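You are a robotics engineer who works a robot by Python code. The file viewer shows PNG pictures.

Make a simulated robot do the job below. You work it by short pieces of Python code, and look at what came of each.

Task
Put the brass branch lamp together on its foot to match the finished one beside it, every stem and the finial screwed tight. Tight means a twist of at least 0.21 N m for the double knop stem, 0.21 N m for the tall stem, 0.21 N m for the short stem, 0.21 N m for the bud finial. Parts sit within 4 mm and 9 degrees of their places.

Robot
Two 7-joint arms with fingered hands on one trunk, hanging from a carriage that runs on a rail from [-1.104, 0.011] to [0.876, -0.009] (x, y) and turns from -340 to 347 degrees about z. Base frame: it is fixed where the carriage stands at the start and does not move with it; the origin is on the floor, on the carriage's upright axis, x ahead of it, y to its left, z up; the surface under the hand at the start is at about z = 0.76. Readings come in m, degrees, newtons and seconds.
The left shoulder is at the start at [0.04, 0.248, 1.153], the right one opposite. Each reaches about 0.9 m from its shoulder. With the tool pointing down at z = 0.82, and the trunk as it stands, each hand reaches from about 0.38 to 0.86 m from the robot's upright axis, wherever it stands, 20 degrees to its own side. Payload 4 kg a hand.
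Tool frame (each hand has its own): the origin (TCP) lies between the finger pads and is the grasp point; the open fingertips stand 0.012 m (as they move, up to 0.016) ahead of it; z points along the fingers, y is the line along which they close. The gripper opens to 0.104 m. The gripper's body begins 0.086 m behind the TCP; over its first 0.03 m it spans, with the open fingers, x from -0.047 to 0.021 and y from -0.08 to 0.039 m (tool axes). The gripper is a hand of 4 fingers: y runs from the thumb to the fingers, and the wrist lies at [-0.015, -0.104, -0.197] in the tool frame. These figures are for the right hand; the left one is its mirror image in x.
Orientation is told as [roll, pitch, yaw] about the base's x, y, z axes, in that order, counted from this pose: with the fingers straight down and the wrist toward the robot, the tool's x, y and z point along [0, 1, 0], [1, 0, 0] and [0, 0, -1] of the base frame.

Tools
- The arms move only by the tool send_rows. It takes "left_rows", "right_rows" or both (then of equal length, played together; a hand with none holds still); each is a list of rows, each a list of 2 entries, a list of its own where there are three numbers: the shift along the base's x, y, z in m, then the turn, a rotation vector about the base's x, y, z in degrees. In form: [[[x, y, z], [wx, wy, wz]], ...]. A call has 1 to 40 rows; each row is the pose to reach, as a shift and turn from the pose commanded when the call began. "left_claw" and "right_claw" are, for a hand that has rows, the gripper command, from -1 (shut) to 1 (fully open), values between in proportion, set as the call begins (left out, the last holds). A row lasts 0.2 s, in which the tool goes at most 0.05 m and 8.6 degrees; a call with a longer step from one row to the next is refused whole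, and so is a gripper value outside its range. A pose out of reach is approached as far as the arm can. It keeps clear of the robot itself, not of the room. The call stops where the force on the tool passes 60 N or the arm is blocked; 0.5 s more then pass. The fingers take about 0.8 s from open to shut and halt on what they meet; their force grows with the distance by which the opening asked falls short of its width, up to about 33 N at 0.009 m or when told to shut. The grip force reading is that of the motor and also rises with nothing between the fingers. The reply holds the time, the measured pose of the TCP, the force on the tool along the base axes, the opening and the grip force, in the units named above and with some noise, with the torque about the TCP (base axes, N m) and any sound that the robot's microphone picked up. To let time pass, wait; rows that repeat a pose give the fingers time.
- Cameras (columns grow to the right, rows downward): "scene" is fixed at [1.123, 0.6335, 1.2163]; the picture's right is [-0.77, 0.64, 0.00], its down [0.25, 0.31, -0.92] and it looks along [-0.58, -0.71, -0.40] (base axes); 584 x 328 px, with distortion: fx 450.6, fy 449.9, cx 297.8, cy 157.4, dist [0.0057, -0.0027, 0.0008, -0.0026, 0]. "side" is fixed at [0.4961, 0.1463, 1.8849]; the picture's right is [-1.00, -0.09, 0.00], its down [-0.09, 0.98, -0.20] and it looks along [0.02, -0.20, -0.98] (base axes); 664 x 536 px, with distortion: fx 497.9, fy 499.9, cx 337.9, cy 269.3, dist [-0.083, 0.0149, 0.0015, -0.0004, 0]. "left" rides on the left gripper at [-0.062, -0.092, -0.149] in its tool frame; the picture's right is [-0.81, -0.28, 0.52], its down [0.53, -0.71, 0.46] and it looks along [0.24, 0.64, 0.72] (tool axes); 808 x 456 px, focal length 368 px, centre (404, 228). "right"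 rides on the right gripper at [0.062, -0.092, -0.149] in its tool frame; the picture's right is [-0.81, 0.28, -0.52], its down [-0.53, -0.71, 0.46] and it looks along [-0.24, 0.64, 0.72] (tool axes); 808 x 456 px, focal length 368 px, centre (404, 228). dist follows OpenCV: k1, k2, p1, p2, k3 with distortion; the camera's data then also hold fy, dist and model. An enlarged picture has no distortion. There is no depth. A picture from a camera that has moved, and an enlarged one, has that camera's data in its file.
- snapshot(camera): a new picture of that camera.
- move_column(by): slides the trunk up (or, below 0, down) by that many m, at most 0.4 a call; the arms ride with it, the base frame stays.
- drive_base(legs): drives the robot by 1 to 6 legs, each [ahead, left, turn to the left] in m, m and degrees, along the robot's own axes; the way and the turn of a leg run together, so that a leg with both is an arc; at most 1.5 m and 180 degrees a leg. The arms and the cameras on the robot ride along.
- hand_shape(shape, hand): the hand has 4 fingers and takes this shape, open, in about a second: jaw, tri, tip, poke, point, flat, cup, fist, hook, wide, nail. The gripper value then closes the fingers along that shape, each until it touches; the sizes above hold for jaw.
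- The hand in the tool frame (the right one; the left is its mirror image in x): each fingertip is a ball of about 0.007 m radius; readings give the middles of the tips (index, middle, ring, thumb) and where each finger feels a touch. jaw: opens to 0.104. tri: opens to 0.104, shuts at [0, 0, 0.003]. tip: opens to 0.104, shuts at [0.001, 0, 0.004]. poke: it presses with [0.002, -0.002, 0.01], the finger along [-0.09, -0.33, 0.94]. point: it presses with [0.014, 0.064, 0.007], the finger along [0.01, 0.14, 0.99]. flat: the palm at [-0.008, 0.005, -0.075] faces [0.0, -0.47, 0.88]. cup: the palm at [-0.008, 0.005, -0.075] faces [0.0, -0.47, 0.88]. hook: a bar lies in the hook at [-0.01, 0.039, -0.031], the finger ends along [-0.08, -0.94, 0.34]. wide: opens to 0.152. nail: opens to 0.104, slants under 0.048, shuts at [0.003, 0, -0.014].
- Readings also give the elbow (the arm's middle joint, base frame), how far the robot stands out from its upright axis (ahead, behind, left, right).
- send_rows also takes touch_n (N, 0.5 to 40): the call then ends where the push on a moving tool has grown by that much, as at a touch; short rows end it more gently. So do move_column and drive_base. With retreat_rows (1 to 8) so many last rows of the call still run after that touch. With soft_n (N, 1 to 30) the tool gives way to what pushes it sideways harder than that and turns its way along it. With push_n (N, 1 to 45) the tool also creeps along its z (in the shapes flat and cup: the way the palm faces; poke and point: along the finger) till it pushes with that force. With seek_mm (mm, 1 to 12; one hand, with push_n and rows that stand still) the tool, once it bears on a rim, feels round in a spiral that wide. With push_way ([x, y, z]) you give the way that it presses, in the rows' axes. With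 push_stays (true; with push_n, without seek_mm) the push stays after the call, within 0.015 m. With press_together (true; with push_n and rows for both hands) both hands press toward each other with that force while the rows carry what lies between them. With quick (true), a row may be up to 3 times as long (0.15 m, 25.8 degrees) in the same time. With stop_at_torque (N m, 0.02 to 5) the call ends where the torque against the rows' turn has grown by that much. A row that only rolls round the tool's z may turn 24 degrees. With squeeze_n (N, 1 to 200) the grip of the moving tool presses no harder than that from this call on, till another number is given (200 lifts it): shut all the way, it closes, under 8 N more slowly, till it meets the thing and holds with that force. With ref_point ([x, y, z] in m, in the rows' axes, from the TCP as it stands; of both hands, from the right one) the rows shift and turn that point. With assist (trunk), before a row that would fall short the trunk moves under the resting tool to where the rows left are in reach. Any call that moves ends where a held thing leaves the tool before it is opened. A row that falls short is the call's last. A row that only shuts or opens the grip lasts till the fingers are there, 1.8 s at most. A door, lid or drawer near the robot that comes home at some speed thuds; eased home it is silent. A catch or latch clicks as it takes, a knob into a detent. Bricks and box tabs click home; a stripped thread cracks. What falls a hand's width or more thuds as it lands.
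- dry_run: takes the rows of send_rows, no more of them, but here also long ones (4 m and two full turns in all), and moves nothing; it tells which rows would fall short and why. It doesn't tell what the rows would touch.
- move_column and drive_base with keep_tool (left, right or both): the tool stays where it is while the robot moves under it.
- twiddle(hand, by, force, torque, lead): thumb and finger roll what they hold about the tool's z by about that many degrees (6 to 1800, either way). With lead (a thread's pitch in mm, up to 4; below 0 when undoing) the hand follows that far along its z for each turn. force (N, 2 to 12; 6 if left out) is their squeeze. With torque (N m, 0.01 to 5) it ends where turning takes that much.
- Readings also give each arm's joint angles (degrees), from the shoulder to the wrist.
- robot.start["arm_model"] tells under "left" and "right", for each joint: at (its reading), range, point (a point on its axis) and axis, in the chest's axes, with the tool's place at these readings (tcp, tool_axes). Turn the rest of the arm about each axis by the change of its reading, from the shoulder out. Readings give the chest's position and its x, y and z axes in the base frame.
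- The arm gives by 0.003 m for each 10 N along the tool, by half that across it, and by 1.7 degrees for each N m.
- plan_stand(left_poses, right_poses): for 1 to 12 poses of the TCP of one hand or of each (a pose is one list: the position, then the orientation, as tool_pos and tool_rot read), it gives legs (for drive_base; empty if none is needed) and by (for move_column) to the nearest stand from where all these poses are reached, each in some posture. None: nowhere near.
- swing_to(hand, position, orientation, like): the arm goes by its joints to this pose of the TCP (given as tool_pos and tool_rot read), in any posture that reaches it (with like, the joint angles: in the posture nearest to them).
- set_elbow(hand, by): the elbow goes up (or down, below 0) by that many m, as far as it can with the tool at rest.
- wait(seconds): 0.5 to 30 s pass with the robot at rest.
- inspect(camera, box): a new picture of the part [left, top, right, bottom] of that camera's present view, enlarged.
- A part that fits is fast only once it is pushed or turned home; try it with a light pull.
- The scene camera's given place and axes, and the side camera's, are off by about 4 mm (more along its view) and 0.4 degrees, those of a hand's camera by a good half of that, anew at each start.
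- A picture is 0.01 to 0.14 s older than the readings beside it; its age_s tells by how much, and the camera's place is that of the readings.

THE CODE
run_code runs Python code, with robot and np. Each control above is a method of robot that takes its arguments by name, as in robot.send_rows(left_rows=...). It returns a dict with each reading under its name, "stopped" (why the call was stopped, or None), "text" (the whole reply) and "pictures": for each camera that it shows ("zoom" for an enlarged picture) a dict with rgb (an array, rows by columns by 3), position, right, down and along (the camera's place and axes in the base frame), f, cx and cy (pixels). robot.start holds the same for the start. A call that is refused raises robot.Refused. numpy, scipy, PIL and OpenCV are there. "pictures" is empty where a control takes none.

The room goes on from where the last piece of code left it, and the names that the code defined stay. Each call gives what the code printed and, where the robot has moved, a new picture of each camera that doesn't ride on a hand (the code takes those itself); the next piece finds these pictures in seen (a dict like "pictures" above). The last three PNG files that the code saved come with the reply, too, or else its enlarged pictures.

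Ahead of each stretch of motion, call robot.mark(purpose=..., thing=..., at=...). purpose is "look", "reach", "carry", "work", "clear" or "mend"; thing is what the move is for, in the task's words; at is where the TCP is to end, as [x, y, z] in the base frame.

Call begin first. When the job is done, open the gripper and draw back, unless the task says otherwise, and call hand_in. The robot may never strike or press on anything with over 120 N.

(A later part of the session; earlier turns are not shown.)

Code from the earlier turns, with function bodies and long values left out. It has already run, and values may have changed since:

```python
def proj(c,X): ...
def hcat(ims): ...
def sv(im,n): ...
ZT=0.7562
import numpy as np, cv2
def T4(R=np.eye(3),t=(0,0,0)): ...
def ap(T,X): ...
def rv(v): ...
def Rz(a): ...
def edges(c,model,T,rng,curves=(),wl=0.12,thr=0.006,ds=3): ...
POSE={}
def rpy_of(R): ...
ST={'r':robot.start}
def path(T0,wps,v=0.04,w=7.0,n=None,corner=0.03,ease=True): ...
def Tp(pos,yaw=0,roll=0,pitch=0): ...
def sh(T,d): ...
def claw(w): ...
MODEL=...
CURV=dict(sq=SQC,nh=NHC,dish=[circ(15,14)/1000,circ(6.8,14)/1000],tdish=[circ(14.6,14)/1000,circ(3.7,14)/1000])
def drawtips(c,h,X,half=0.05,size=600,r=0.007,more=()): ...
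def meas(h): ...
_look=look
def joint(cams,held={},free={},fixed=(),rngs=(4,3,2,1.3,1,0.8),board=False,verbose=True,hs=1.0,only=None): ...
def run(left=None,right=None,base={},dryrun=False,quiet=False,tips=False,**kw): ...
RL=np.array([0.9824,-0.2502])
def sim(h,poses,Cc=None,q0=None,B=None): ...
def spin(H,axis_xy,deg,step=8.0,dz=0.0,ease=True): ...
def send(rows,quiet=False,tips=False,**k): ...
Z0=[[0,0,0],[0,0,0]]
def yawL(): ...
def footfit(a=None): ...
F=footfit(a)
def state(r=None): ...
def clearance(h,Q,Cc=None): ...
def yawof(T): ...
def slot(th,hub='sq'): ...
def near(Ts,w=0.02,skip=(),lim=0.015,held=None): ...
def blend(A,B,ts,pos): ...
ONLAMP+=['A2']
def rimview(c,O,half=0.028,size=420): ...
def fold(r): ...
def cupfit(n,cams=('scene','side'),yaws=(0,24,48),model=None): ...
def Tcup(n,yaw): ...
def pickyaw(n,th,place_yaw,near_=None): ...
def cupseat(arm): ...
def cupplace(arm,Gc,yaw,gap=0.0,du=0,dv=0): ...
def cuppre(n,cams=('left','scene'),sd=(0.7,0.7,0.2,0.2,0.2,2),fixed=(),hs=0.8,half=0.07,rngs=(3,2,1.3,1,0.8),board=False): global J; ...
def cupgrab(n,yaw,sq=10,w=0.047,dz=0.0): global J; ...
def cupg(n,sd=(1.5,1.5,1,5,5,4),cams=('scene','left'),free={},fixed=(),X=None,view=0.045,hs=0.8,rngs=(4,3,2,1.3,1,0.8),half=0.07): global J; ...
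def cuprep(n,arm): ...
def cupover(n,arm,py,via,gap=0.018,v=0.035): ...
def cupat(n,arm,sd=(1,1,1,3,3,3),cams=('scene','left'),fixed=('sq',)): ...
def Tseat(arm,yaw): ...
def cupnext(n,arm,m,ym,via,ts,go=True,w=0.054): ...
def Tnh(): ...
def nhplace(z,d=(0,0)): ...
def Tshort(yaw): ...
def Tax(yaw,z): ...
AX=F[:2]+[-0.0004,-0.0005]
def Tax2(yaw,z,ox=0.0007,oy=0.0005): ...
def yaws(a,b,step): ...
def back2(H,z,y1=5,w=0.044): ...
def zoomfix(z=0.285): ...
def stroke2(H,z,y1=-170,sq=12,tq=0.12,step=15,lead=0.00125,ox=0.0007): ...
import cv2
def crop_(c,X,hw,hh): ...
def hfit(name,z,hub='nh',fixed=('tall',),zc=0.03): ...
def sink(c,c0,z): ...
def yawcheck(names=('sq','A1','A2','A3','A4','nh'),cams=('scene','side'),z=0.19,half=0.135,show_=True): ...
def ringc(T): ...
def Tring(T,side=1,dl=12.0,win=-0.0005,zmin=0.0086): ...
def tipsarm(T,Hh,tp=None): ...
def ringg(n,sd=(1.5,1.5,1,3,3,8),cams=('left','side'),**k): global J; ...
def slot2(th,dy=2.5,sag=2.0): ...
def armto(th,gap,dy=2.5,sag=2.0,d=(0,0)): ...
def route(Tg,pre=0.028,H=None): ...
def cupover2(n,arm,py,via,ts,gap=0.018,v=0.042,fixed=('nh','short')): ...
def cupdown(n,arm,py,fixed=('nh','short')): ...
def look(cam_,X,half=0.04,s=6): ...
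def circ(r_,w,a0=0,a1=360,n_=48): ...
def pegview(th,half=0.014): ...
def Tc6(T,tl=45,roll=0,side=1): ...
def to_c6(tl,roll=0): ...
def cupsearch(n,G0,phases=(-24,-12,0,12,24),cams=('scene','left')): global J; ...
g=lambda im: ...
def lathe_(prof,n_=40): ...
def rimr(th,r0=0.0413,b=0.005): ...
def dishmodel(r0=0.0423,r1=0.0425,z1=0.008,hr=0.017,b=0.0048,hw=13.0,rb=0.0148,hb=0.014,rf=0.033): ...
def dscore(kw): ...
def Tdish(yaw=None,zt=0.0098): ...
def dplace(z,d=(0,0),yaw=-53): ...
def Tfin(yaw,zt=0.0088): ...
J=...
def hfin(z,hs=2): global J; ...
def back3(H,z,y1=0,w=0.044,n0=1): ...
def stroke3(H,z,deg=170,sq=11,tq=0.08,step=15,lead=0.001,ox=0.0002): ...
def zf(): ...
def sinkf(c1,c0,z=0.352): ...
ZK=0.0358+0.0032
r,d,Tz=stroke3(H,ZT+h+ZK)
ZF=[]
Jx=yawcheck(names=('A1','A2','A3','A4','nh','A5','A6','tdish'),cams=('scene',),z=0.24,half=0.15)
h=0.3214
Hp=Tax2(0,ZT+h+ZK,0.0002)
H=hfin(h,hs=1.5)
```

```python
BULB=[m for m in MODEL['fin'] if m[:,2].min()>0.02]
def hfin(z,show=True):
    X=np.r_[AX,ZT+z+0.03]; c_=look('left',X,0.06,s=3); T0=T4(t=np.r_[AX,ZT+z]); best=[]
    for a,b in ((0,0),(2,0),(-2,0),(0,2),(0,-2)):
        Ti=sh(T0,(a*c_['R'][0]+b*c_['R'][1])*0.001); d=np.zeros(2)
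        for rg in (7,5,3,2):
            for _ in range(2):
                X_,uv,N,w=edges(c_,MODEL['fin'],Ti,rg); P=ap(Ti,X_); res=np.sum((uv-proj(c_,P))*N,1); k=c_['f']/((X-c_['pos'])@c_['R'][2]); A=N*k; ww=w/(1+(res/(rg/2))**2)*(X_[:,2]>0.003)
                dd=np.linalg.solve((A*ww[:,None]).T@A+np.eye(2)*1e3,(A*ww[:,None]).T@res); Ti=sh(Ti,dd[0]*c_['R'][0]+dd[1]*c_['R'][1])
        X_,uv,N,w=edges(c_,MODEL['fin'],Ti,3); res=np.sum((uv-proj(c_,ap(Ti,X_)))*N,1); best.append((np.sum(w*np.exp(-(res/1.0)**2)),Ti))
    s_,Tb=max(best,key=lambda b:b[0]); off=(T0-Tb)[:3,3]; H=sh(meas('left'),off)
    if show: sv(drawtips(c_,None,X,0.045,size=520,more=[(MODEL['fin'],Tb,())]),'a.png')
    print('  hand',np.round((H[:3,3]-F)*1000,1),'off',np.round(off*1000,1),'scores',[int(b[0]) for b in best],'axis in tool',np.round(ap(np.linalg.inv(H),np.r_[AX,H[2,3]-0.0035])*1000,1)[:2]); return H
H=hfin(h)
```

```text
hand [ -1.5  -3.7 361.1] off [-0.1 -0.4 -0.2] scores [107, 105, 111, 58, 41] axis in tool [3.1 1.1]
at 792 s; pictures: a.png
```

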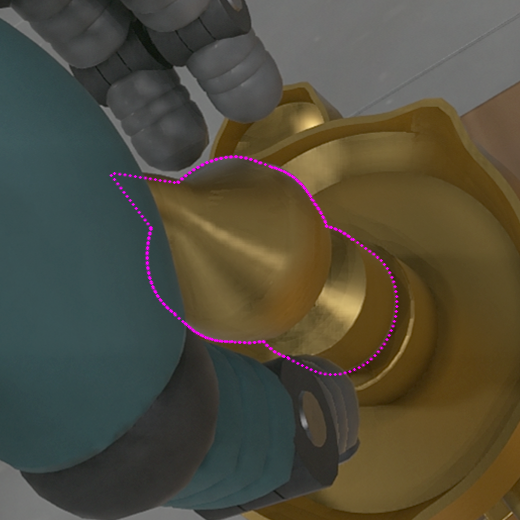

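```python
def stroke3(H,z,deg=170,sq=10,step=15,lead=0.001,ox=0.0002,pre=2):
    y0=rpy_of(H[:3,:3])[2]; ys_=yaws(0,-deg,step); rows=[]
    for a in np.r_[np.zeros(pre),ys_]:
        T=Tax2(y0+a,z+lead*a/360,ox); rows.append([(T[:3,3]-H[:3,3]).tolist(),[0,0,float(a)]])
    ya=yawL(); r=send(rows,quiet=True,left_claw=-1,squeeze_n=sq); d=(ya-yawL())%360; d=d-360 if d>300 else d
    print('  stroke %.0f'%d); Tz,c_=state(); return r,d,Tz
ZF=[]; zf(); h0=h
for i in range(4):
    r,d,Tz=stroke3(H,ZT+h+ZK); H=hfin(h-0.0004)
    if r['stopped'] or Tz>0.07 or np.linalg.norm(r['left_force'][:2])>6.5: break
    back3(H,ZT+h+ZK-0.0004); zf(); sk=sinkf(ZF[-1],ZF[0]); h=h0-sk[0]/1000; print('  sunk %.2f (%.2f) h %.2f'%(sk[0],sk[1],h*1000)); H=hfin(h)
```

```text
stroke 170
  t=795.1 yaw -170.1 F [1.9 5.7 1.8] T [0.05, -0.06, 0.01] Taxis 0.00 grip 9.4 ctr [ 1.8  0.  20. ] tips [[-9.1, 16.8], [8.9, 18.7], [-1.1, -19.8]] pos [ -0.8   2.6 359.3]  []
  hand [ -0.6   1.2 359.8] off [ 0.3 -1.4  0.5] scores [116, 117, 18, 40, 115] axis in tool [1.7 0.1]
  back t=800.0 [-0.3, 0.0, -0.1] [73.9, 42.0, -79.4, 125.4, 43.5, -90.5, 80.3] None
  sunk 0.34 (0.98) h 321.06
  hand [ -0.   -2.3 359.6] off [ 0.4 -0.7  0.1] scores [128, 76, 128, 126, 43] axis in tool [ 1.8 -0.4]
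  stroke 170
  t=803.4 yaw -170.3 F [1.  4.4 0.2] T [-0.01, 0.0, 0.05] Taxis 0.04 grip 10.3 ctr [ 2.2 -1.2 20.7] tips [[-8.1, 16.8], [8.0, 18.7], [-0.6, -21.7]] pos [ -0.1   0.5 358.2]  []
  hand [ -0.5  -0.5 359. ] off [-0.4 -0.9  0.8] scores [84, 85, 23, 39, 78] axis in tool [ 0.  -0.1]
  back t=807.5 [-0.4, 0.0, 0.0] [72.2, 42.3, -78.5, 125.6, 42.6, -90.6, 80.2] None
  sunk 0.70 (0.98) h 320.70
  hand [ -0.9  -1.4 359.7] off [ 0.6 -1.2  0.1] scores [122, 43, 109, 109, 32] axis in tool [1.  0.5]
  stroke 170
  t=811.0 yaw -170.1 F [ 0.9 -1.9 -0.5] T [-0.02, -0.01, 0.02] Taxis 0.02 grip 9.7 ctr [-1.6 -0.9 19.9] tips [[-8.9, 17.6], [7.8, 16.6], [-1.6, -20.8]] pos [ -1.5  -0.5 359.7]  []
  hand [ -1.   -1.7 359.8] off [ 0.5 -1.2  0.1] scores [107, 107, 31, 46, 81] axis in tool [-1.1 -0.8]
  back t=814.6 [-0.1, 0.0, -0.6] [72.8, 42.6, -78.9, 125.7, 42.5, -90.5, 80.2] None
  sunk 1.12 (0.98) h 320.28
  hand [  0.7   1.  358.8] off [-0.1 -1.3 -0.5] scores [117, 89, 115, 77, 49] axis in tool [-1.4 -1.1]
  stroke 170
  t=818.0 yaw -169.9 F [3.8 1.6 1. ] T [-0.04, 0.0, 0.04] Taxis 0.04 grip 10.6 ctr [ 0.6 -0.  20.6] tips [[-9.3, 18.0], [9.9, 18.3], [-1.5, -20.5]] pos [ -0.3   1.4 360.1]  []
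  hand [  0.3  -0.6 360.6] off [ 0.6 -2.   0.5] scores [23, 86, 17, 37, 86] axis in tool [-0.2  0.6]
  back t=821.6 [-0.7, 0.5, -1.0] [72.9, 42.4, -79.4, 125.8, 42.8, -90.4, 80.6] None
  sunk 1.54 (0.98) h 319.86
  hand [ -2.7  -0.9 358. ] off [ 0.4 -1.3 -0.1] scores [110, 70, 108, 108, 18] axis in tool [0.4 2.3]
at 822 s; pictures: scene, side, a.png
```

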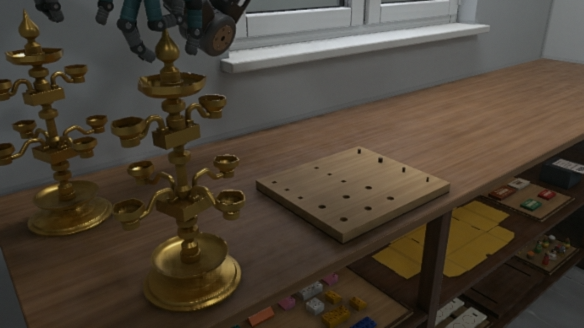

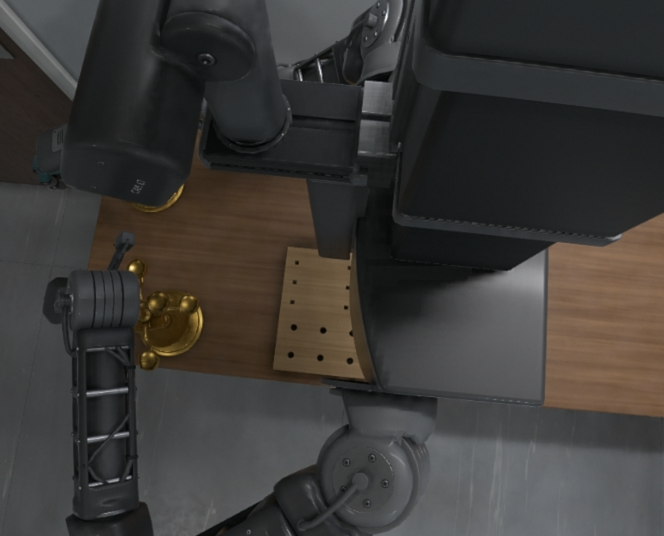

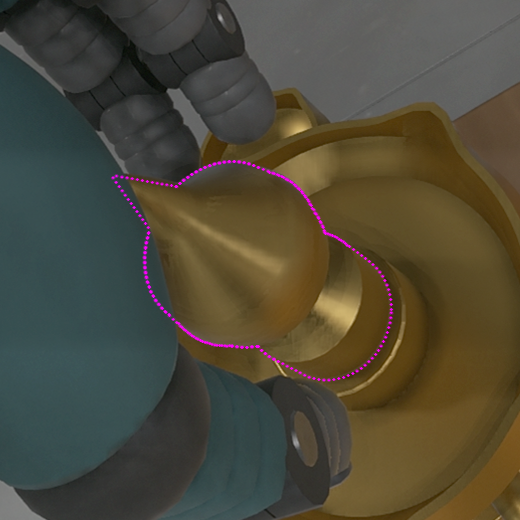

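```python
def gapview():
    X=np.r_[AX,ZT+0.320]; c_=look('scene',X,0.025); a=drawtips(c_,None,X,0.02,size=600,more=[]); 
    b=drawtips(c_,None,X,0.02,size=600,more=[(MODEL['fin'][:1],T4(t=np.r_[AX,ZT+h]),()),([lathe_([(0.0135,0.0149),(0.0138,0.0149)])],POSE['tdish'],())])
    sv(np.clip(255*(np.asarray(hcat([a,b]))/200.)**0.8,0,255).astype(np.uint8),'b.png')
for i in range(2):
    r,d,Tz=stroke3(H,ZT+h+ZK); H=hfin(h-0.0004)
    if r['stopped'] or Tz>0.08 or np.linalg.norm(r['left_force'][:2])>6.5: break
    back3(H,ZT+h+ZK-0.0004); zf(); sk=sinkf(ZF[-1],ZF[0]); h=h0-sk[0]/1000; print('  sunk %.2f (%.2f) h %.2f'%(sk[0],sk[1],h*1000)); H=hfin(h)
POSE['tdish']=Jx['P']['tdish']; gapview()
```

```text
stroke 171
  t=825.1 yaw -170.3 F [ 0.4 -3.8  0. ] T [-0.02, 0.02, 0.03] Taxis 0.03 grip 10.1 ctr [-2.2 -0.3 19.3] tips [[-9.2, 17.7], [8.2, 16.0], [1.0, -19.4]] pos [ -0.1  -0.2 355.6]  []
  hand [ -0.2  -1.6 356.3] off [-0.  -1.3  0.7] scores [97, 96, 14, 37, 85] axis in tool [-1.1  0.1]
  back t=829.3 [0.1, -0.1, 0.5] [75.5, 42.6, -80.6, 125.6, 44.3, -90.1, 81.0] None
  sunk 1.95 (0.98) h 319.45
  hand [  0.9   1.1 360.5] off [ 0.6 -0.3  0.4] scores [132, 92, 127, 87, 40] axis in tool [-1.6 -1.4]
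  stroke 170
  t=832.7 yaw -169.7 F [-0.8  3.6  1.4] T [0.0, -0.06, 0.05] Taxis 0.05 grip 10.1 ctr [ 0.7 -1.  20.1] tips [[-9.0, 16.6], [9.2, 17.2], [-1.0, -21.0]] pos [ -1.3  -0.5 358.4]  []
  hand [ -1.   -0.5 358.1] off [ 0.3  0.  -0.3] scores [116, 115, 116, 66, 68] axis in tool [ 0.1 -0.6]
  back t=837.3 [0.3, -0.1, -0.5] [74.9, 42.5, -81.1, 125.5, 43.5, -89.5, 81.5] None
  sunk 2.38 (0.98) h 319.02
  hand [  0.4  -1.4 357.3] off [-0.  -0.8 -0.3] scores [118, 71, 122, 60, 52] axis in tool [ 0.9 -0.8]
at 837 s; pictures: scene, side, a.png, b.png
```

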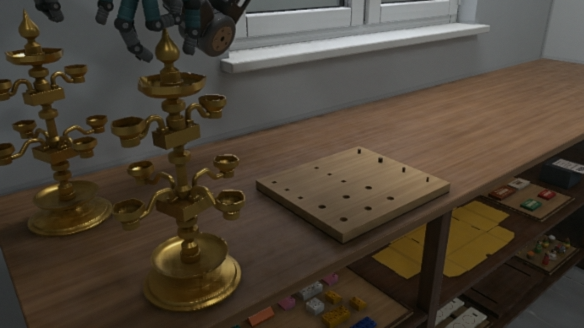

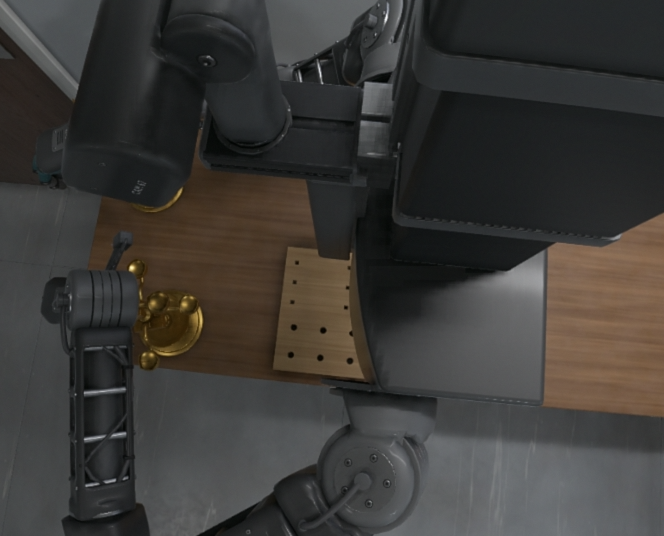

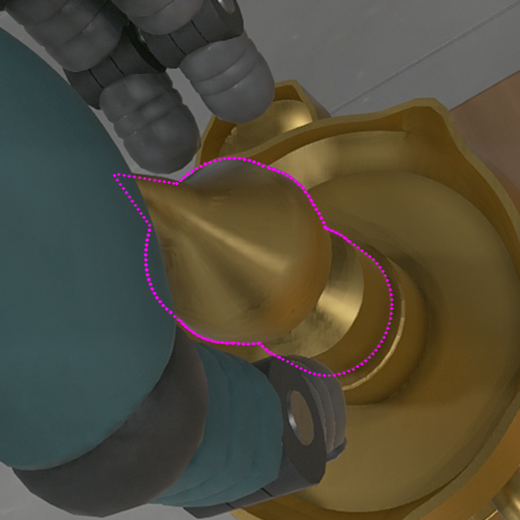

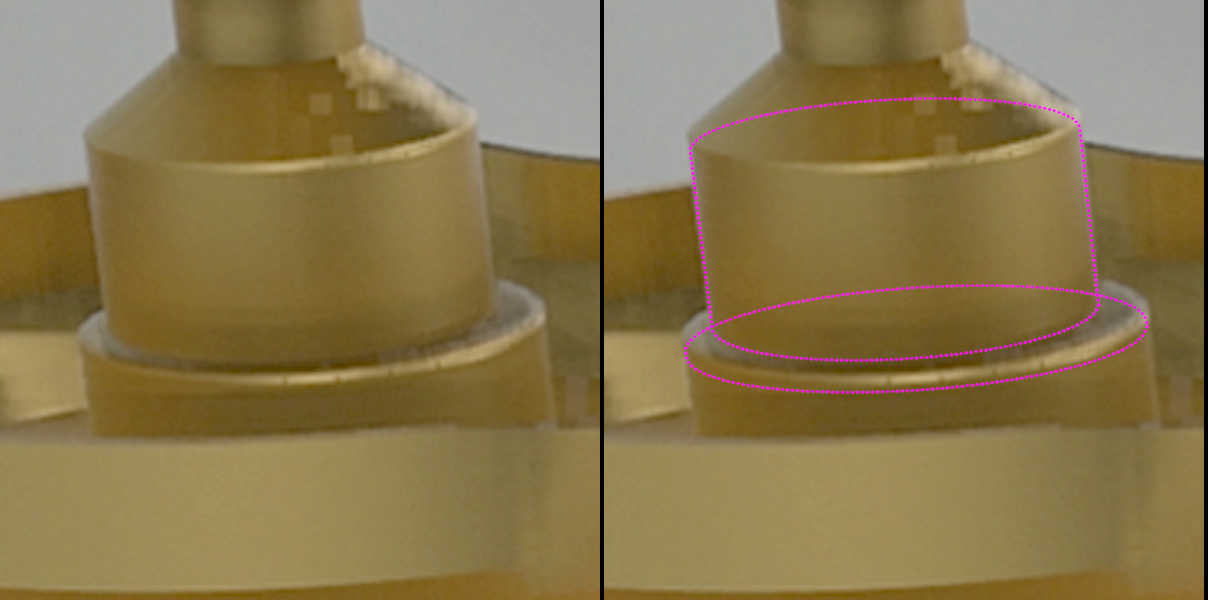

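```python
def seg(H,deg,z=None,ox=0.0,step=15,fix=0.0):
    y0=rpy_of(H[:3,:3])[2]; z=H[2,3] if z is None else z; ys_=yaws(0,-deg,step) if deg>step else [-deg]; rows=[]
    for k,a in enumerate(ys_):
        T=sh(spin(H,AX,a,step=400,ease=False)[-1],[0,0,0.001*a/360]); T=sh(T,fix*(k+1)/len(ys_)*T[:3,0]); rows.append([(T[:3,3]-H[:3,3]).tolist(),[0,0,float(a)]])
    r=send(rows,quiet=True); Tz,c_=state(); return r,T,Tz,c_
r,d,Tz=stroke3(H,ZT+h+ZK,deg=85,sq=13,ox=0.0); H=hfin(h-0.0002); tot=85
while Tz<0.08 and tot<165 and np.linalg.norm(r['left_force'][:2])<6.5 and not r['stopped']:
    ex=ap(np.linalg.inv(H),np.r_[AX,H[2,3]-0.0035])[0]
    r,H,Tz,c_=seg(H,43,fix=float(np.clip(ex,-0.001,0.001))); tot+=43; H=hfin(h-0.0003)
```

```text
stroke 85
  t=839.5 yaw -84.8 F [-0.2 -0.2  0.4] T [0.02, -0.04, 0.06] Taxis 0.06 grip 8.8 ctr [-0.1 -0.7 20.8] tips [[-7.9, 18.6], [10.4, 17.3], [-1.5, -21.4]] pos [ -0.4  -0.1 356.1]  []
  hand [ -0.3  -1.1 357. ] off [ 0.1 -1.   0.9] scores [68, 25, 24, 69, 22] axis in tool [ 0.  -0.6]
  t=841.1 yaw -127.9 F [-0.5 -0.7  0.9] T [-0.03, 0.0, 0.0] Taxis 0.00 grip 11.2 ctr [ 1.5 -0.4 20.5] tips [[-8.5, 17.4], [9.2, 18.5], [1.5, -20.9]] pos [ -1.9   0.4 356.8]  []
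  hand [ -1.1  -0.3 357.2] off [ 0.8 -0.7  0.4] scores [81, 81, 36, 53, 51] axis in tool [ 0.7 -0.3]
  t=842.8 yaw -170.8 F [ 1.2  0.1 -0.3] T [0.04, -0.03, 0.03] Taxis 0.03 grip 12.8 ctr [ 0.7 -0.7 20.1] tips [[-8.9, 16.9], [10.1, 17.0], [-1.4, -20.7]] pos [ -1.4   0.3 356.9]  []
  hand [ -1.   -0.7 357. ] off [ 0.4 -0.9  0.1] scores [87, 89, 34, 44, 68] axis in tool [-0.1 -0.6]
at 843 s; pictures: scene, side, a.png
```

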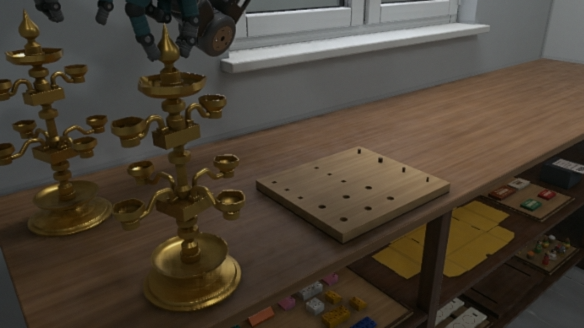

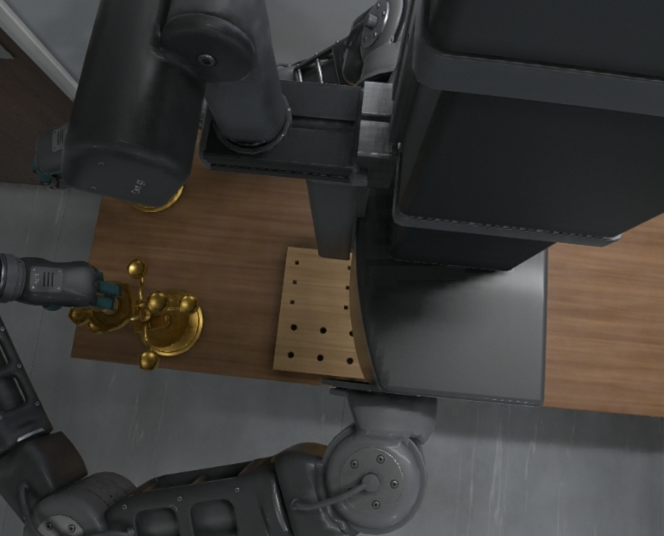

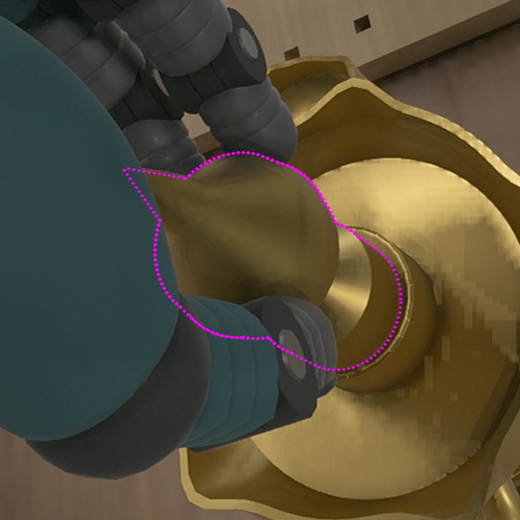

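```python
back3(H,ZT+h+ZK-0.0004); zf(); sk=sinkf(ZF[-1],ZF[0]); h=h0-sk[0]/1000; print('  sunk %.2f (%.2f) h %.2f'%(sk[0],sk[1],h*1000)); H=hfin(h); gapview()
r,d,Tz=stroke3(H,ZT+h+ZK,deg=35,sq=16,ox=-0.0003,pre=3); H=hfin(h-0.0001); tot=35
while Tz<0.08 and tot<150 and np.linalg.norm(r['left_force'][:2])<6.5 and not r['stopped']:
    ex=ap(np.linalg.inv(H),np.r_[AX,H[2,3]-0.0035])[0]+0.0003
    r,H,Tz,c_=seg(H,33,fix=float(np.clip(ex,-0.001,0.001))); tot+=33; H=hfin(h-0.0002)
```

```text
back t=846.4 [-0.2, 0.4, 0.0] [76.0, 42.4, -82.2, 125.3, 43.9, -89.0, 81.3] None
  sunk 2.68 (0.98) h 318.72
  hand [  1.5  -0.4 356.8] off [ 0.5 -1.5 -0.1] scores [68, 71, 150, 147, 31] axis in tool [-0.1 -2. ]
  stroke 35
  t=848.3 yaw -35.2 F [-0.4  0.3  1.8] T [-0.05, 0.02, 0.12] Taxis 0.12 grip 15.7 ctr [ 1.6  0.2 19.4] tips [[-9.0, 16.4], [8.5, 18.3], [-2.8, -18.7]] pos [ -2.   -0.5 358.7]  []
  hand [ -1.   -1.1 359.8] off [ 1.1 -0.5  1.1] scores [72, 31, 12, 72, 23] axis in tool [0.8 0.1]
at 848 s; pictures: scene, side, b.png, a.png
```

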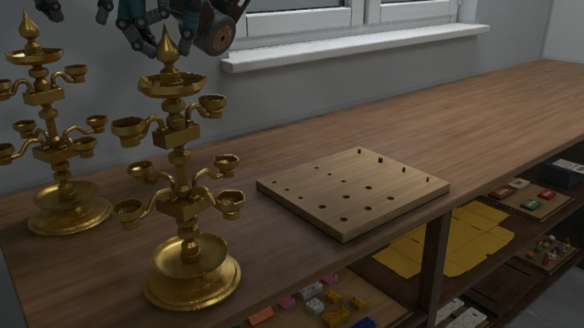

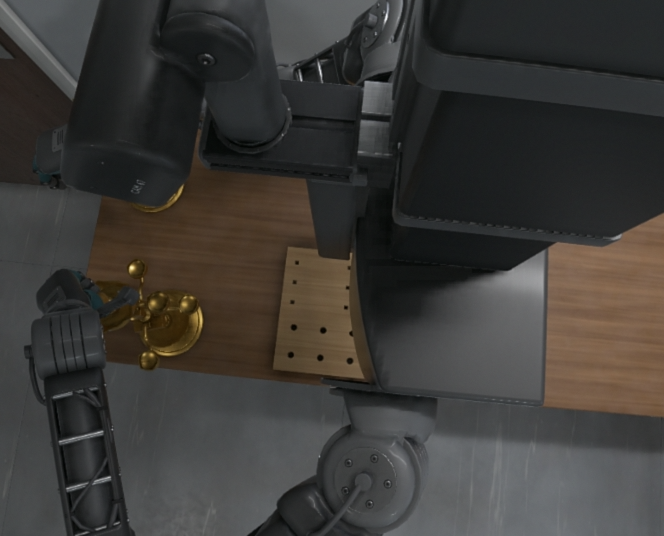

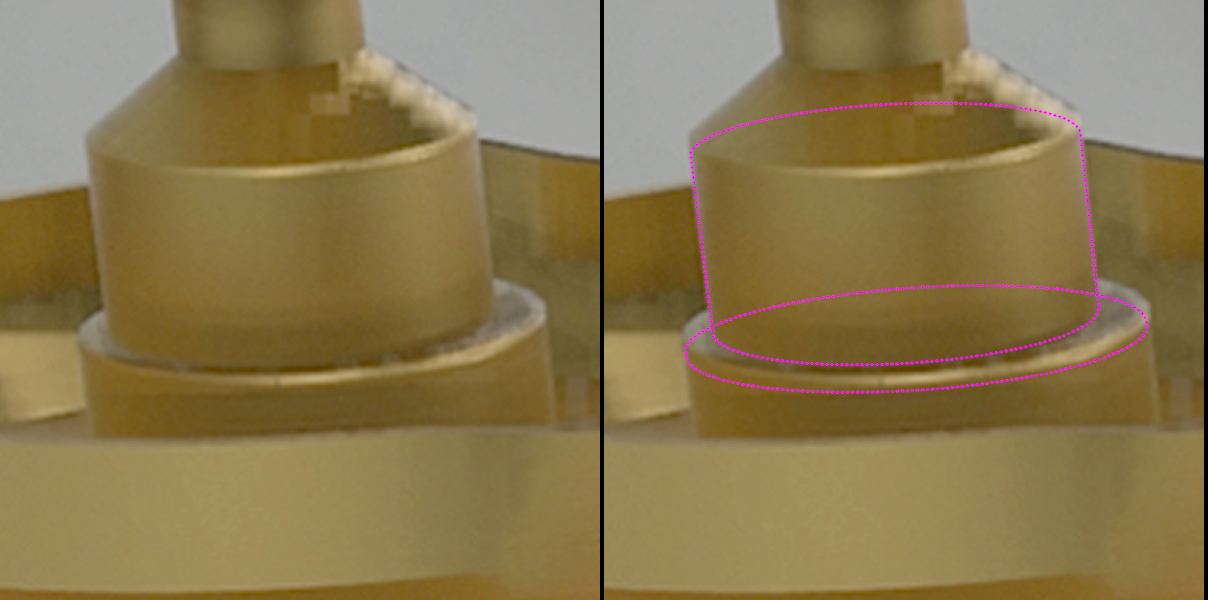

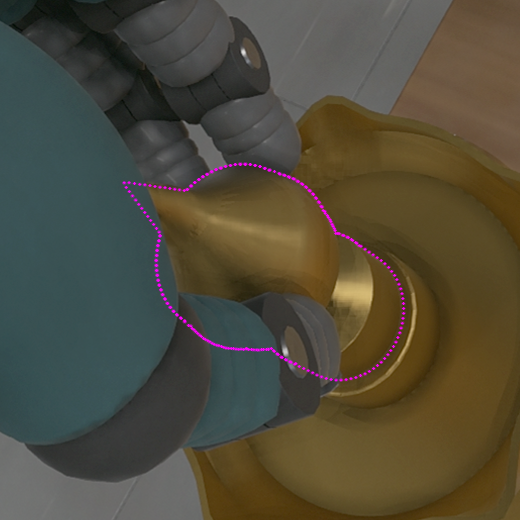

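```python
robot.mark(purpose='work',thing='tighten the bud finial',at=H[:3,3].round(3).tolist())
def tstep(H,deg,dx=0.0,dz=0.0,dxy=(0,0),**k):
    T=spin(H,AX,-deg,step=400,ease=False)[-1]; T=sh(T,dx*T[:3,0]+[dxy[0],dxy[1],dz])
    r=send([[(T[:3,3]-H[:3,3]).tolist(),[0,0,-float(deg)]]],quiet=True,**k); Tz,c_=state(); return r,T,Tz,c_
TQ=[]
r,H,Tz,c_=tstep(H,8,dx=0.0012,dz=-0.0010,left_claw=-1,squeeze_n=18); TQ.append(Tz)
for i in range(6):
    Fv=np.array(r['left_force'][:2]); th=r['left_fingertips'][3][0]
    if Tz>=0.28 or np.linalg.norm(Fv)>6 or th<-0.0055 or c_[0]>0.0045 or r['stopped']: break
    r,H,Tz,c_=tstep(H,8,dxy=Fv*0.0001*(np.linalg.norm(Fv)>2.5)); TQ.append(Tz)
print(np.round(TQ,2))
```

```text
t=849.1 yaw -42.7 F [-0.5 -2.8  2.3] T [-0.02, 0.02, 0.09] Taxis 0.09 grip 18.5 ctr [ 1.   0.4 19.4] tips [[-9.9, 16.5], [8.5, 18.3], [-2.8, -18.7]] pos [ -2.1  -0.2 358.8]  []
  t=849.7 yaw -50.7 F [-3.2 -1.8  3.2] T [0.02, 0.02, 0.16] Taxis 0.16 grip 18.4 ctr [ 1.4  0.  19.2] tips [[-10.0, 15.4], [10.3, 17.0], [-2.8, -18.7]] pos [ -2.3  -0.3 358.8]  []
  t=850.3 yaw -58.7 F [-2.4 -1.   5.3] T [0.05, 0.01, 0.15] Taxis 0.15 grip 17.3 ctr [ 1.4  0.  19.2] tips [[-10.0, 15.4], [10.3, 17.0], [-2.8, -18.7]] pos [ -2.5  -0.3 358.8]  []
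  t=851.0 yaw -66.5 F [-3.3 -1.6  4.4] T [-0.03, 0.03, 0.22] Taxis 0.22 grip 17.6 ctr [ 0.8  0.2 19.3] tips [[-10.0, 16.2], [10.3, 17.0], [-2.8, -18.7]] pos [ -2.1   0.4 359.4]  []
  t=851.6 yaw -74.7 F [-1.3 -0.6  4.1] T [0.02, 0.03, 0.26] Taxis 0.26 grip 18.0 ctr [ 1.5 -0.  19.2] tips [[-10.2, 15.1], [10.3, 17.0], [-2.8, -18.7]] pos [ -2.5   0.3 359.6]  []
  t=852.2 yaw -82.8 F [-1.7  0.   4.6] T [0.02, 0.02, 0.24] Taxis 0.24 grip 17.8 ctr [ 0.1  0.5 19.4] tips [[-10.2, 16.9], [10.3, 17.0], [-2.8, -18.7]] pos [ -2.6   0.7 359.6]  []
  t=852.9 yaw -90.7 F [ 0.2 -0.1  4.6] T [0.04, -0.01, 0.25] Taxis 0.25 grip 17.9 ctr [-0.3  0.6 19.1] tips [[-10.2, 16.9], [9.0, 17.2], [-0.4, -18.5]] pos [ -1.8   0.8 359.6]  []
[0.09 0.16 0.15 0.22 0.26 0.24 0.25]
at 853 s; pictures: scene, side
```

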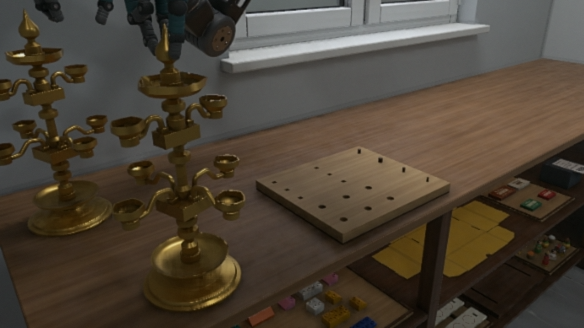

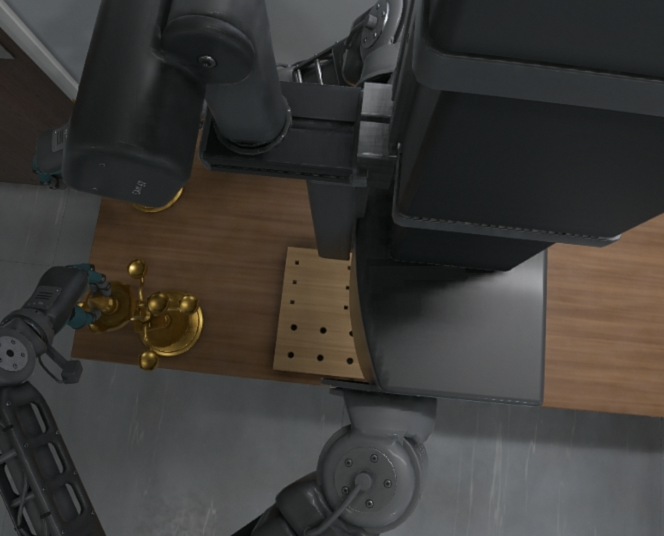

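```python
Jx=yawcheck(names=('A1','A2','A3','A4','nh','A5','A6','tdish'),cams=('scene',),z=0.24,half=0.15); print('foot',np.round((footfit()-F)*1000,1)); Hc=hfin(0.3185); print(ST['r']['left_touch'])
```

```text
A1 [-20.6  -6.4 149.8] yaw -163.0 [-5.3 -0. ]
   A2 [  6.6 -20.3 150.4] yaw -73.8 [-0.  -5.9]
   A3 [ 19.7   5.9 149.7] yaw 16.4 [5.1 1.1]
   A4 [ -6.   20.  149.7] yaw 107.0 [-1.5  4.8]
   nh [  0.4   0.4 234.2] yaw 12.0 [ 0.2 -0.3]
   A5 [ 21.    4.9 254.2] yaw 11.9 [5.  0.5]
   A6 [-20.2  -4.7 254. ] yaw -167.8 [-4.9 -0.7]
   tdish [ -0.9   0.7 303.9] yaw 11.4 [-0.1 -0.7]
foot [0.5 1.4 0. ]
  hand [ -1.5   0.6 359.9] off [ 0.4 -0.2  0.3] scores [58, 58, 65, 56, 21] axis in tool [1.1 1.1]
[[-0.0077, 0.0125, 0.0058], [0.0072, 0.0129, 0.0036], None, [-0.0005, -0.0136, 0.0038]]
at 853 s; pictures: b.png, a.png
```

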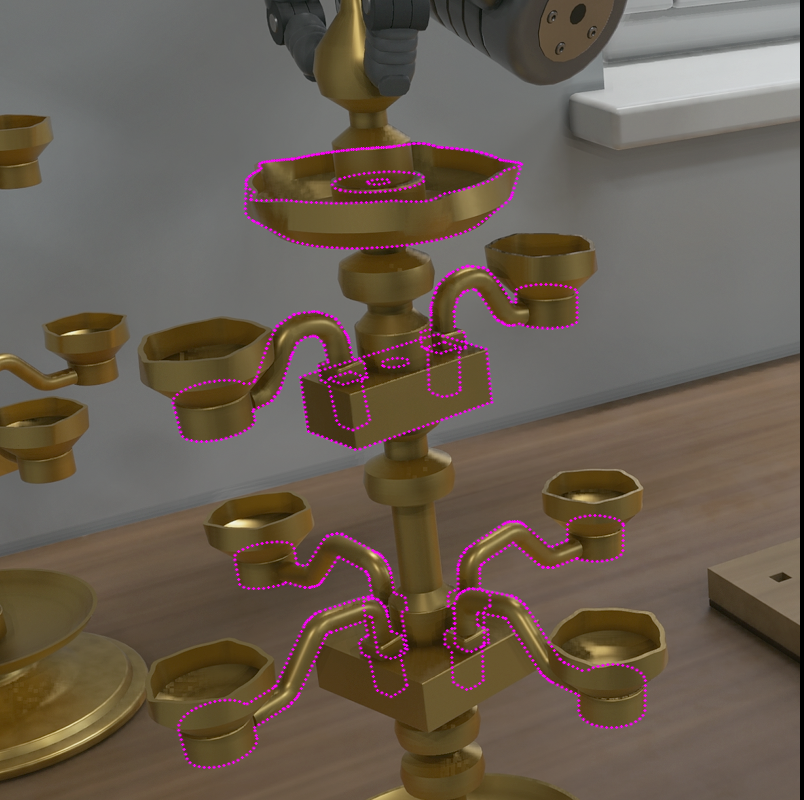

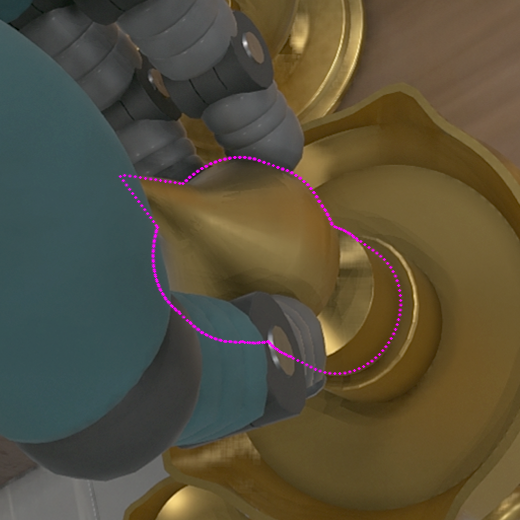

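```python
H=Hc; ex=ap(np.linalg.inv(H),np.r_[AX,H[2,3]-0.0035])[0]
r,H,Tz,c_=tstep(H,8,dx=0.0005,dz=-0.0003,left_claw=-1,squeeze_n=22); TQ.append(Tz)
for i in range(4):
    Fv=np.array(r['left_force'][:2]); th=r['left_fingertips'][3][0]
    if Tz>=0.315 or np.mean(TQ[-2:])>=0.285 or np.linalg.norm(Fv)>6 or th<-0.0055 or c_[0]>0.0045 or r['stopped']: break
    r,H,Tz,c_=tstep(H,8,dxy=Fv*0.0001*(np.linalg.norm(Fv)>2.5)); TQ.append(Tz)
print(np.round(TQ,2))
if r['left_fingertips'][3][1]<-0.011:
    robot.mark(purpose='clear',thing='bud finial',at=H[:3,3].round(3).tolist())
    r=send([Z0],quiet=True,left_claw=claw(0.05)); print('opened',r['left_force'],r['left_width'])
Jx=yawcheck(names=('A1','A2','A3','A4','nh','A5','A6','tdish'),cams=('scene',),z=0.24,half=0.15); print('foot',np.round((footfit()-F)*1000,1))
```

```text
t=853.6 yaw -98.5 F [-2.6  0.6  5.5] T [-0.03, 0.01, 0.31] Taxis 0.31 grip 22.2 ctr [ 2.5  0.2 18.9] tips [[-8.1, 15.9], [10.6, 17.3], [-0.4, -18.5]] pos [ -2.    2.2 359.8]  []
  t=854.2 yaw -106.4 F [-1.8 -0.4  5. ] T [-0.06, 0.04, 0.34] Taxis 0.34 grip 22.0 ctr [ 1.4  0.5 19.1] tips [[-10.1, 15.8], [10.6, 17.3], [-0.4, -18.5]] pos [ -1.6   2.1 359.9]  []
[0.09 0.16 0.15 0.22 0.26 0.24 0.25 0.31 0.34]
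opened [-0.1, 0.3, 1.5] 0.05
   A1 [-20.5  -6.4 149.8] yaw -163.3 [-5.3  0.4]
   A2 [  6.6 -20.4 150.4] yaw -74.2 [-0.3 -6.1]
   A3 [ 19.8   5.8 149.8] yaw 16.1 [5.1 1. ]
   A4 [ -5.9  20.1 149.7] yaw 106.9 [-1.6  4.8]
   nh [  0.4   0.5 234.3] yaw 11.0 [ 0.2 -0.2]
   A5 [ 21.2   4.8 254.2] yaw 10.8 [5.1 0.2]
   A6 [-20.3  -4.5 254. ] yaw -169.0 [-4.9 -0.3]
   tdish [ -0.7   0.3 303.9] yaw 11.7 [-0.4 -0.5]
foot [0.4 1.4 0. ]
at 856 s; pictures: scene, side, b.png
```

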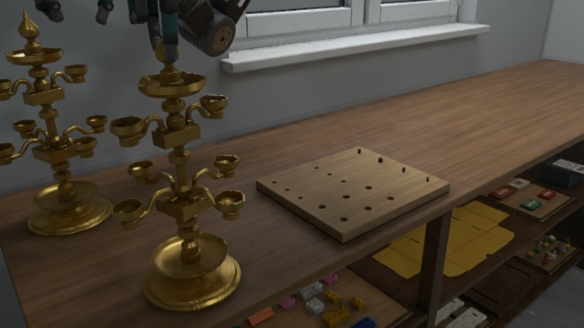

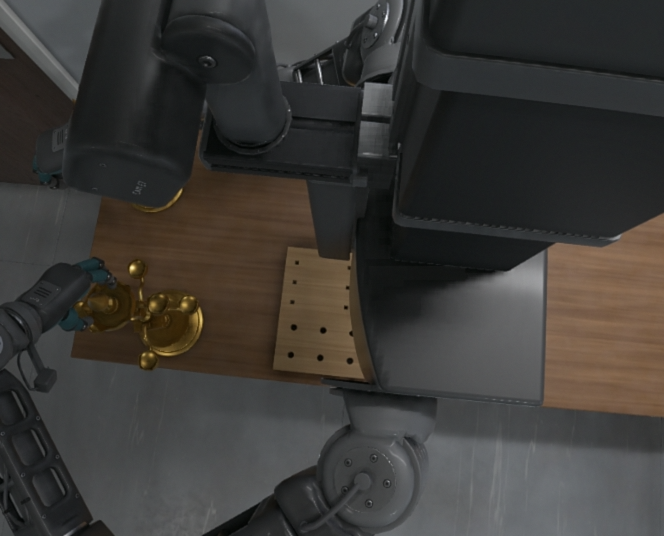

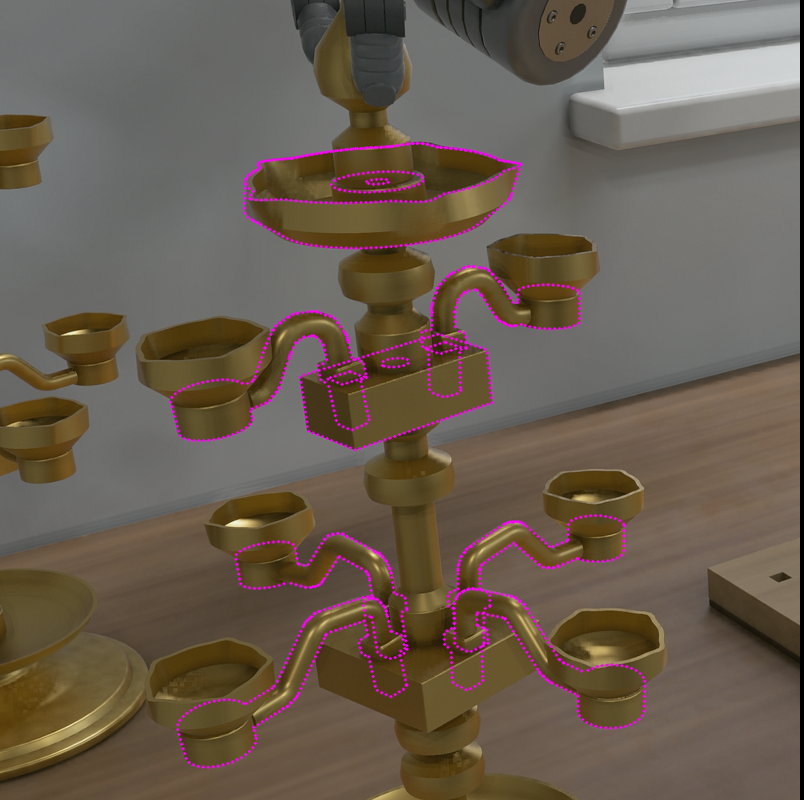

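```python
for k_ in Jx['P']: POSE[k_]=Jx['P'][k_]
POSE['fin']=T4(t=np.r_[AX,ZT+0.3185]); ONLAMP.append('fin')
Rf=np.r_[RL,ZT]; X=Rf+[0,0,0.2]; cr={'scene':look('scene',X,0.19)}
ref={}
for k_,hz,mk in (('rsq',0.1294,'sq'),('rnh',0.2344,'nh')): MODEL[k_]=MODEL[mk]; CURV[k_]=CURV[mk]; POSE[k_]=T4(Rz(19.3),Rf+[0,0,hz])
names=[]
for hub,ths,mk in (('rsq',(19.3,109.3,199.3,289.3),'A1'),('rnh',(19.3,199.3),'A5')):
    for th in ths:
        k_='r%s%d'%(mk,th); S=slot(th,hub); MODEL[k_]=MODEL[mk]; POSE[k_]=T4(S[:3,:3]@rv([0,2.3,0]),S[:3,3]); names.append(k_)
fr={k_:(1,1,1,1,4,1.5) for k_ in names}; fr.update(rsq=(1,1,0.5,0.3,0.3,2),rnh=(1,1,0.5,0.3,0.3,2))
Jr=joint(cr,free=fr,rngs=(10,8,6,4,3,2,1.3,1),verbose=False)
for k_ in fr: W=Jr['P'][k_]; print(k_,np.round((W[:3,3]-Rf)*1000,1),'yaw %.1f pitch %.1f'%(yawof(W),-np.degrees(np.arcsin(W[2,0]))))
sv(drawtips(Jr['C']['scene'],None,X,0.15,size=900,more=[(MODEL[k_],Jr['P'][k_],CURV.get(k_,())) for k_ in fr]),'a.png')
for k_ in fr: POSE.pop(k_); MODEL.pop(k_)
```

```text
rA119 [ 19.4   6.4 149.6] yaw 18.5 pitch 1.7
rA1109 [ -7.1  19.1 149.4] yaw 109.3 pitch 1.1
rA1199 [-20.   -7.  150.1] yaw -159.6 pitch 2.0
rA1289 [  8.6 -19.8 150. ] yaw -71.4 pitch 2.2
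rA519 [ 19.3   6.4 254.9] yaw 19.0 pitch 1.6
rA5199 [-19.4  -7.1 255. ] yaw -160.2 pitch 1.5
rsq [  0.2  -0.4 129.6] yaw 20.1 pitch -0.0
rnh [  0.3   1.  233.5] yaw 19.4 pitch 0.1
at 856 s; pictures: a.png
```

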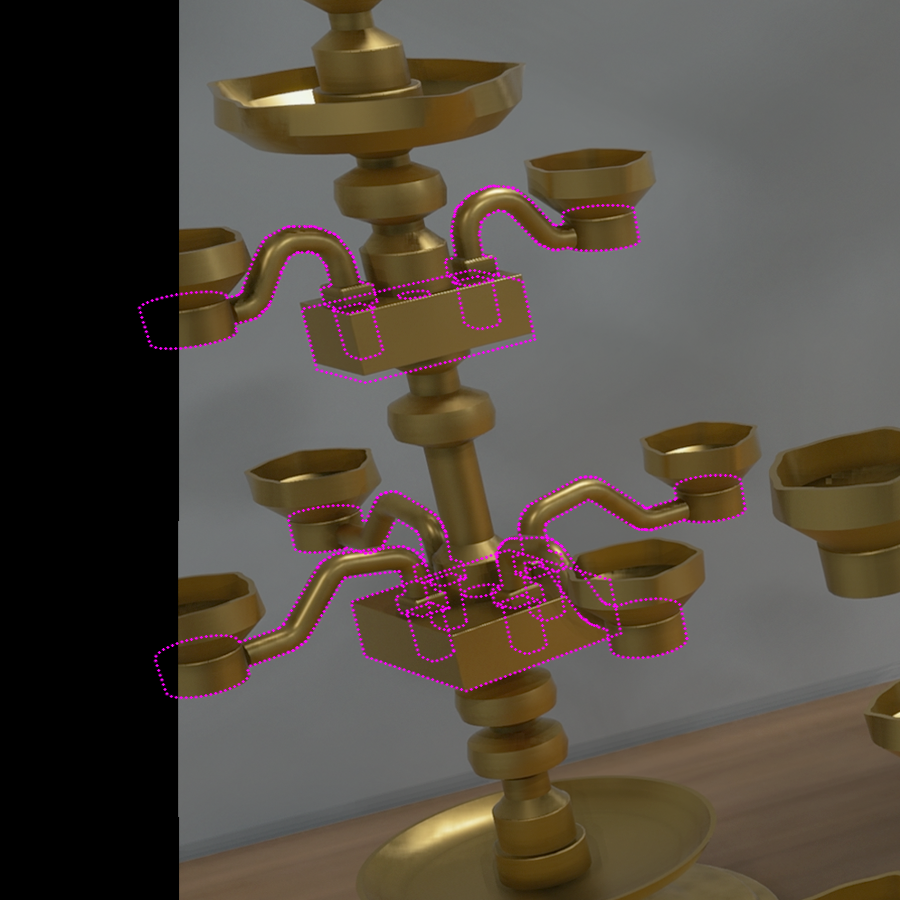

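```python
H=hfin(0.3185,show=False); Te=Tp([0.745,0.235,1.15],-85)
wp=[sh(H,[0,0,0.056])]+blend(H,Te,[0.5],[[0.82,0.16,1.17]])+[Te]
p=path(H,wp,v=0.035,w=7,corner=0.012); print(len(p)); near([H]+p,w=0.05,lim=0.03); nr=near([H]+p,w=0.104,lim=0.03); Q=sim('left',p); cl=clearance('left',Q)
if run(left=p,base={'left':H},dryrun=True) and min([v[0] for v in nr.values()]+[99])>4 and min([v[0] for k,v in cl.items() if k not in('table','fin','short')]+[1])>0.02:
    robot.mark(purpose='clear',thing='finished lamp',at=Te[:3,3].round(3).tolist())
    r=run(left=p,base={'left':H},left_claw=1.0)
```

```text
hand [ -1.5   1.  360.9] off [ 0.1 -1.   1. ] scores [74, 115, 69, 122, 43] axis in tool [1.5 1.2]
11
  near {'fin': (np.float64(8.9), 'middle', 0), 'tdish': (np.float64(28.8), 'middle', 0)}
  near {'fin': (np.float64(15.7), 'ring', 0)}
  sim left [ 71.  91. -72. 135. 116. -62. -47.] e 0.000 sw 90 min j2 44 elb [0.48 0.57 1.35] {}
11 rows: every row is in reach
   left rows 11 err mm [ 0.3  0.5 -0.5] deg [ 0.3  0.2 -0.6]
t=858.7  {'left joints allow a turn': [160.0, -20.0], 'stands out': [0.591, 0.094, 0.643, 0.38], 'chest position': [0.405, -0.0041, 1.3492], 'stops so far': 2}
  left tool_pos=[0.7433,0.235,1.1538] tool_rot=[-0.2,0.3,-85.6] force=[0.5,-0.8,-0.2] torque=[0.02,-0.01,-0.03] width=0.1028 finger_force=0.2 joint angles=[70.3,90.7,-69.9,135.2,116.3,-63.1,-46.5] elbow=[0.4823,0.5678,1.3501]
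at 859 s; pictures: scene, side, 3500_zoom.png, 3501_zoom.png
```

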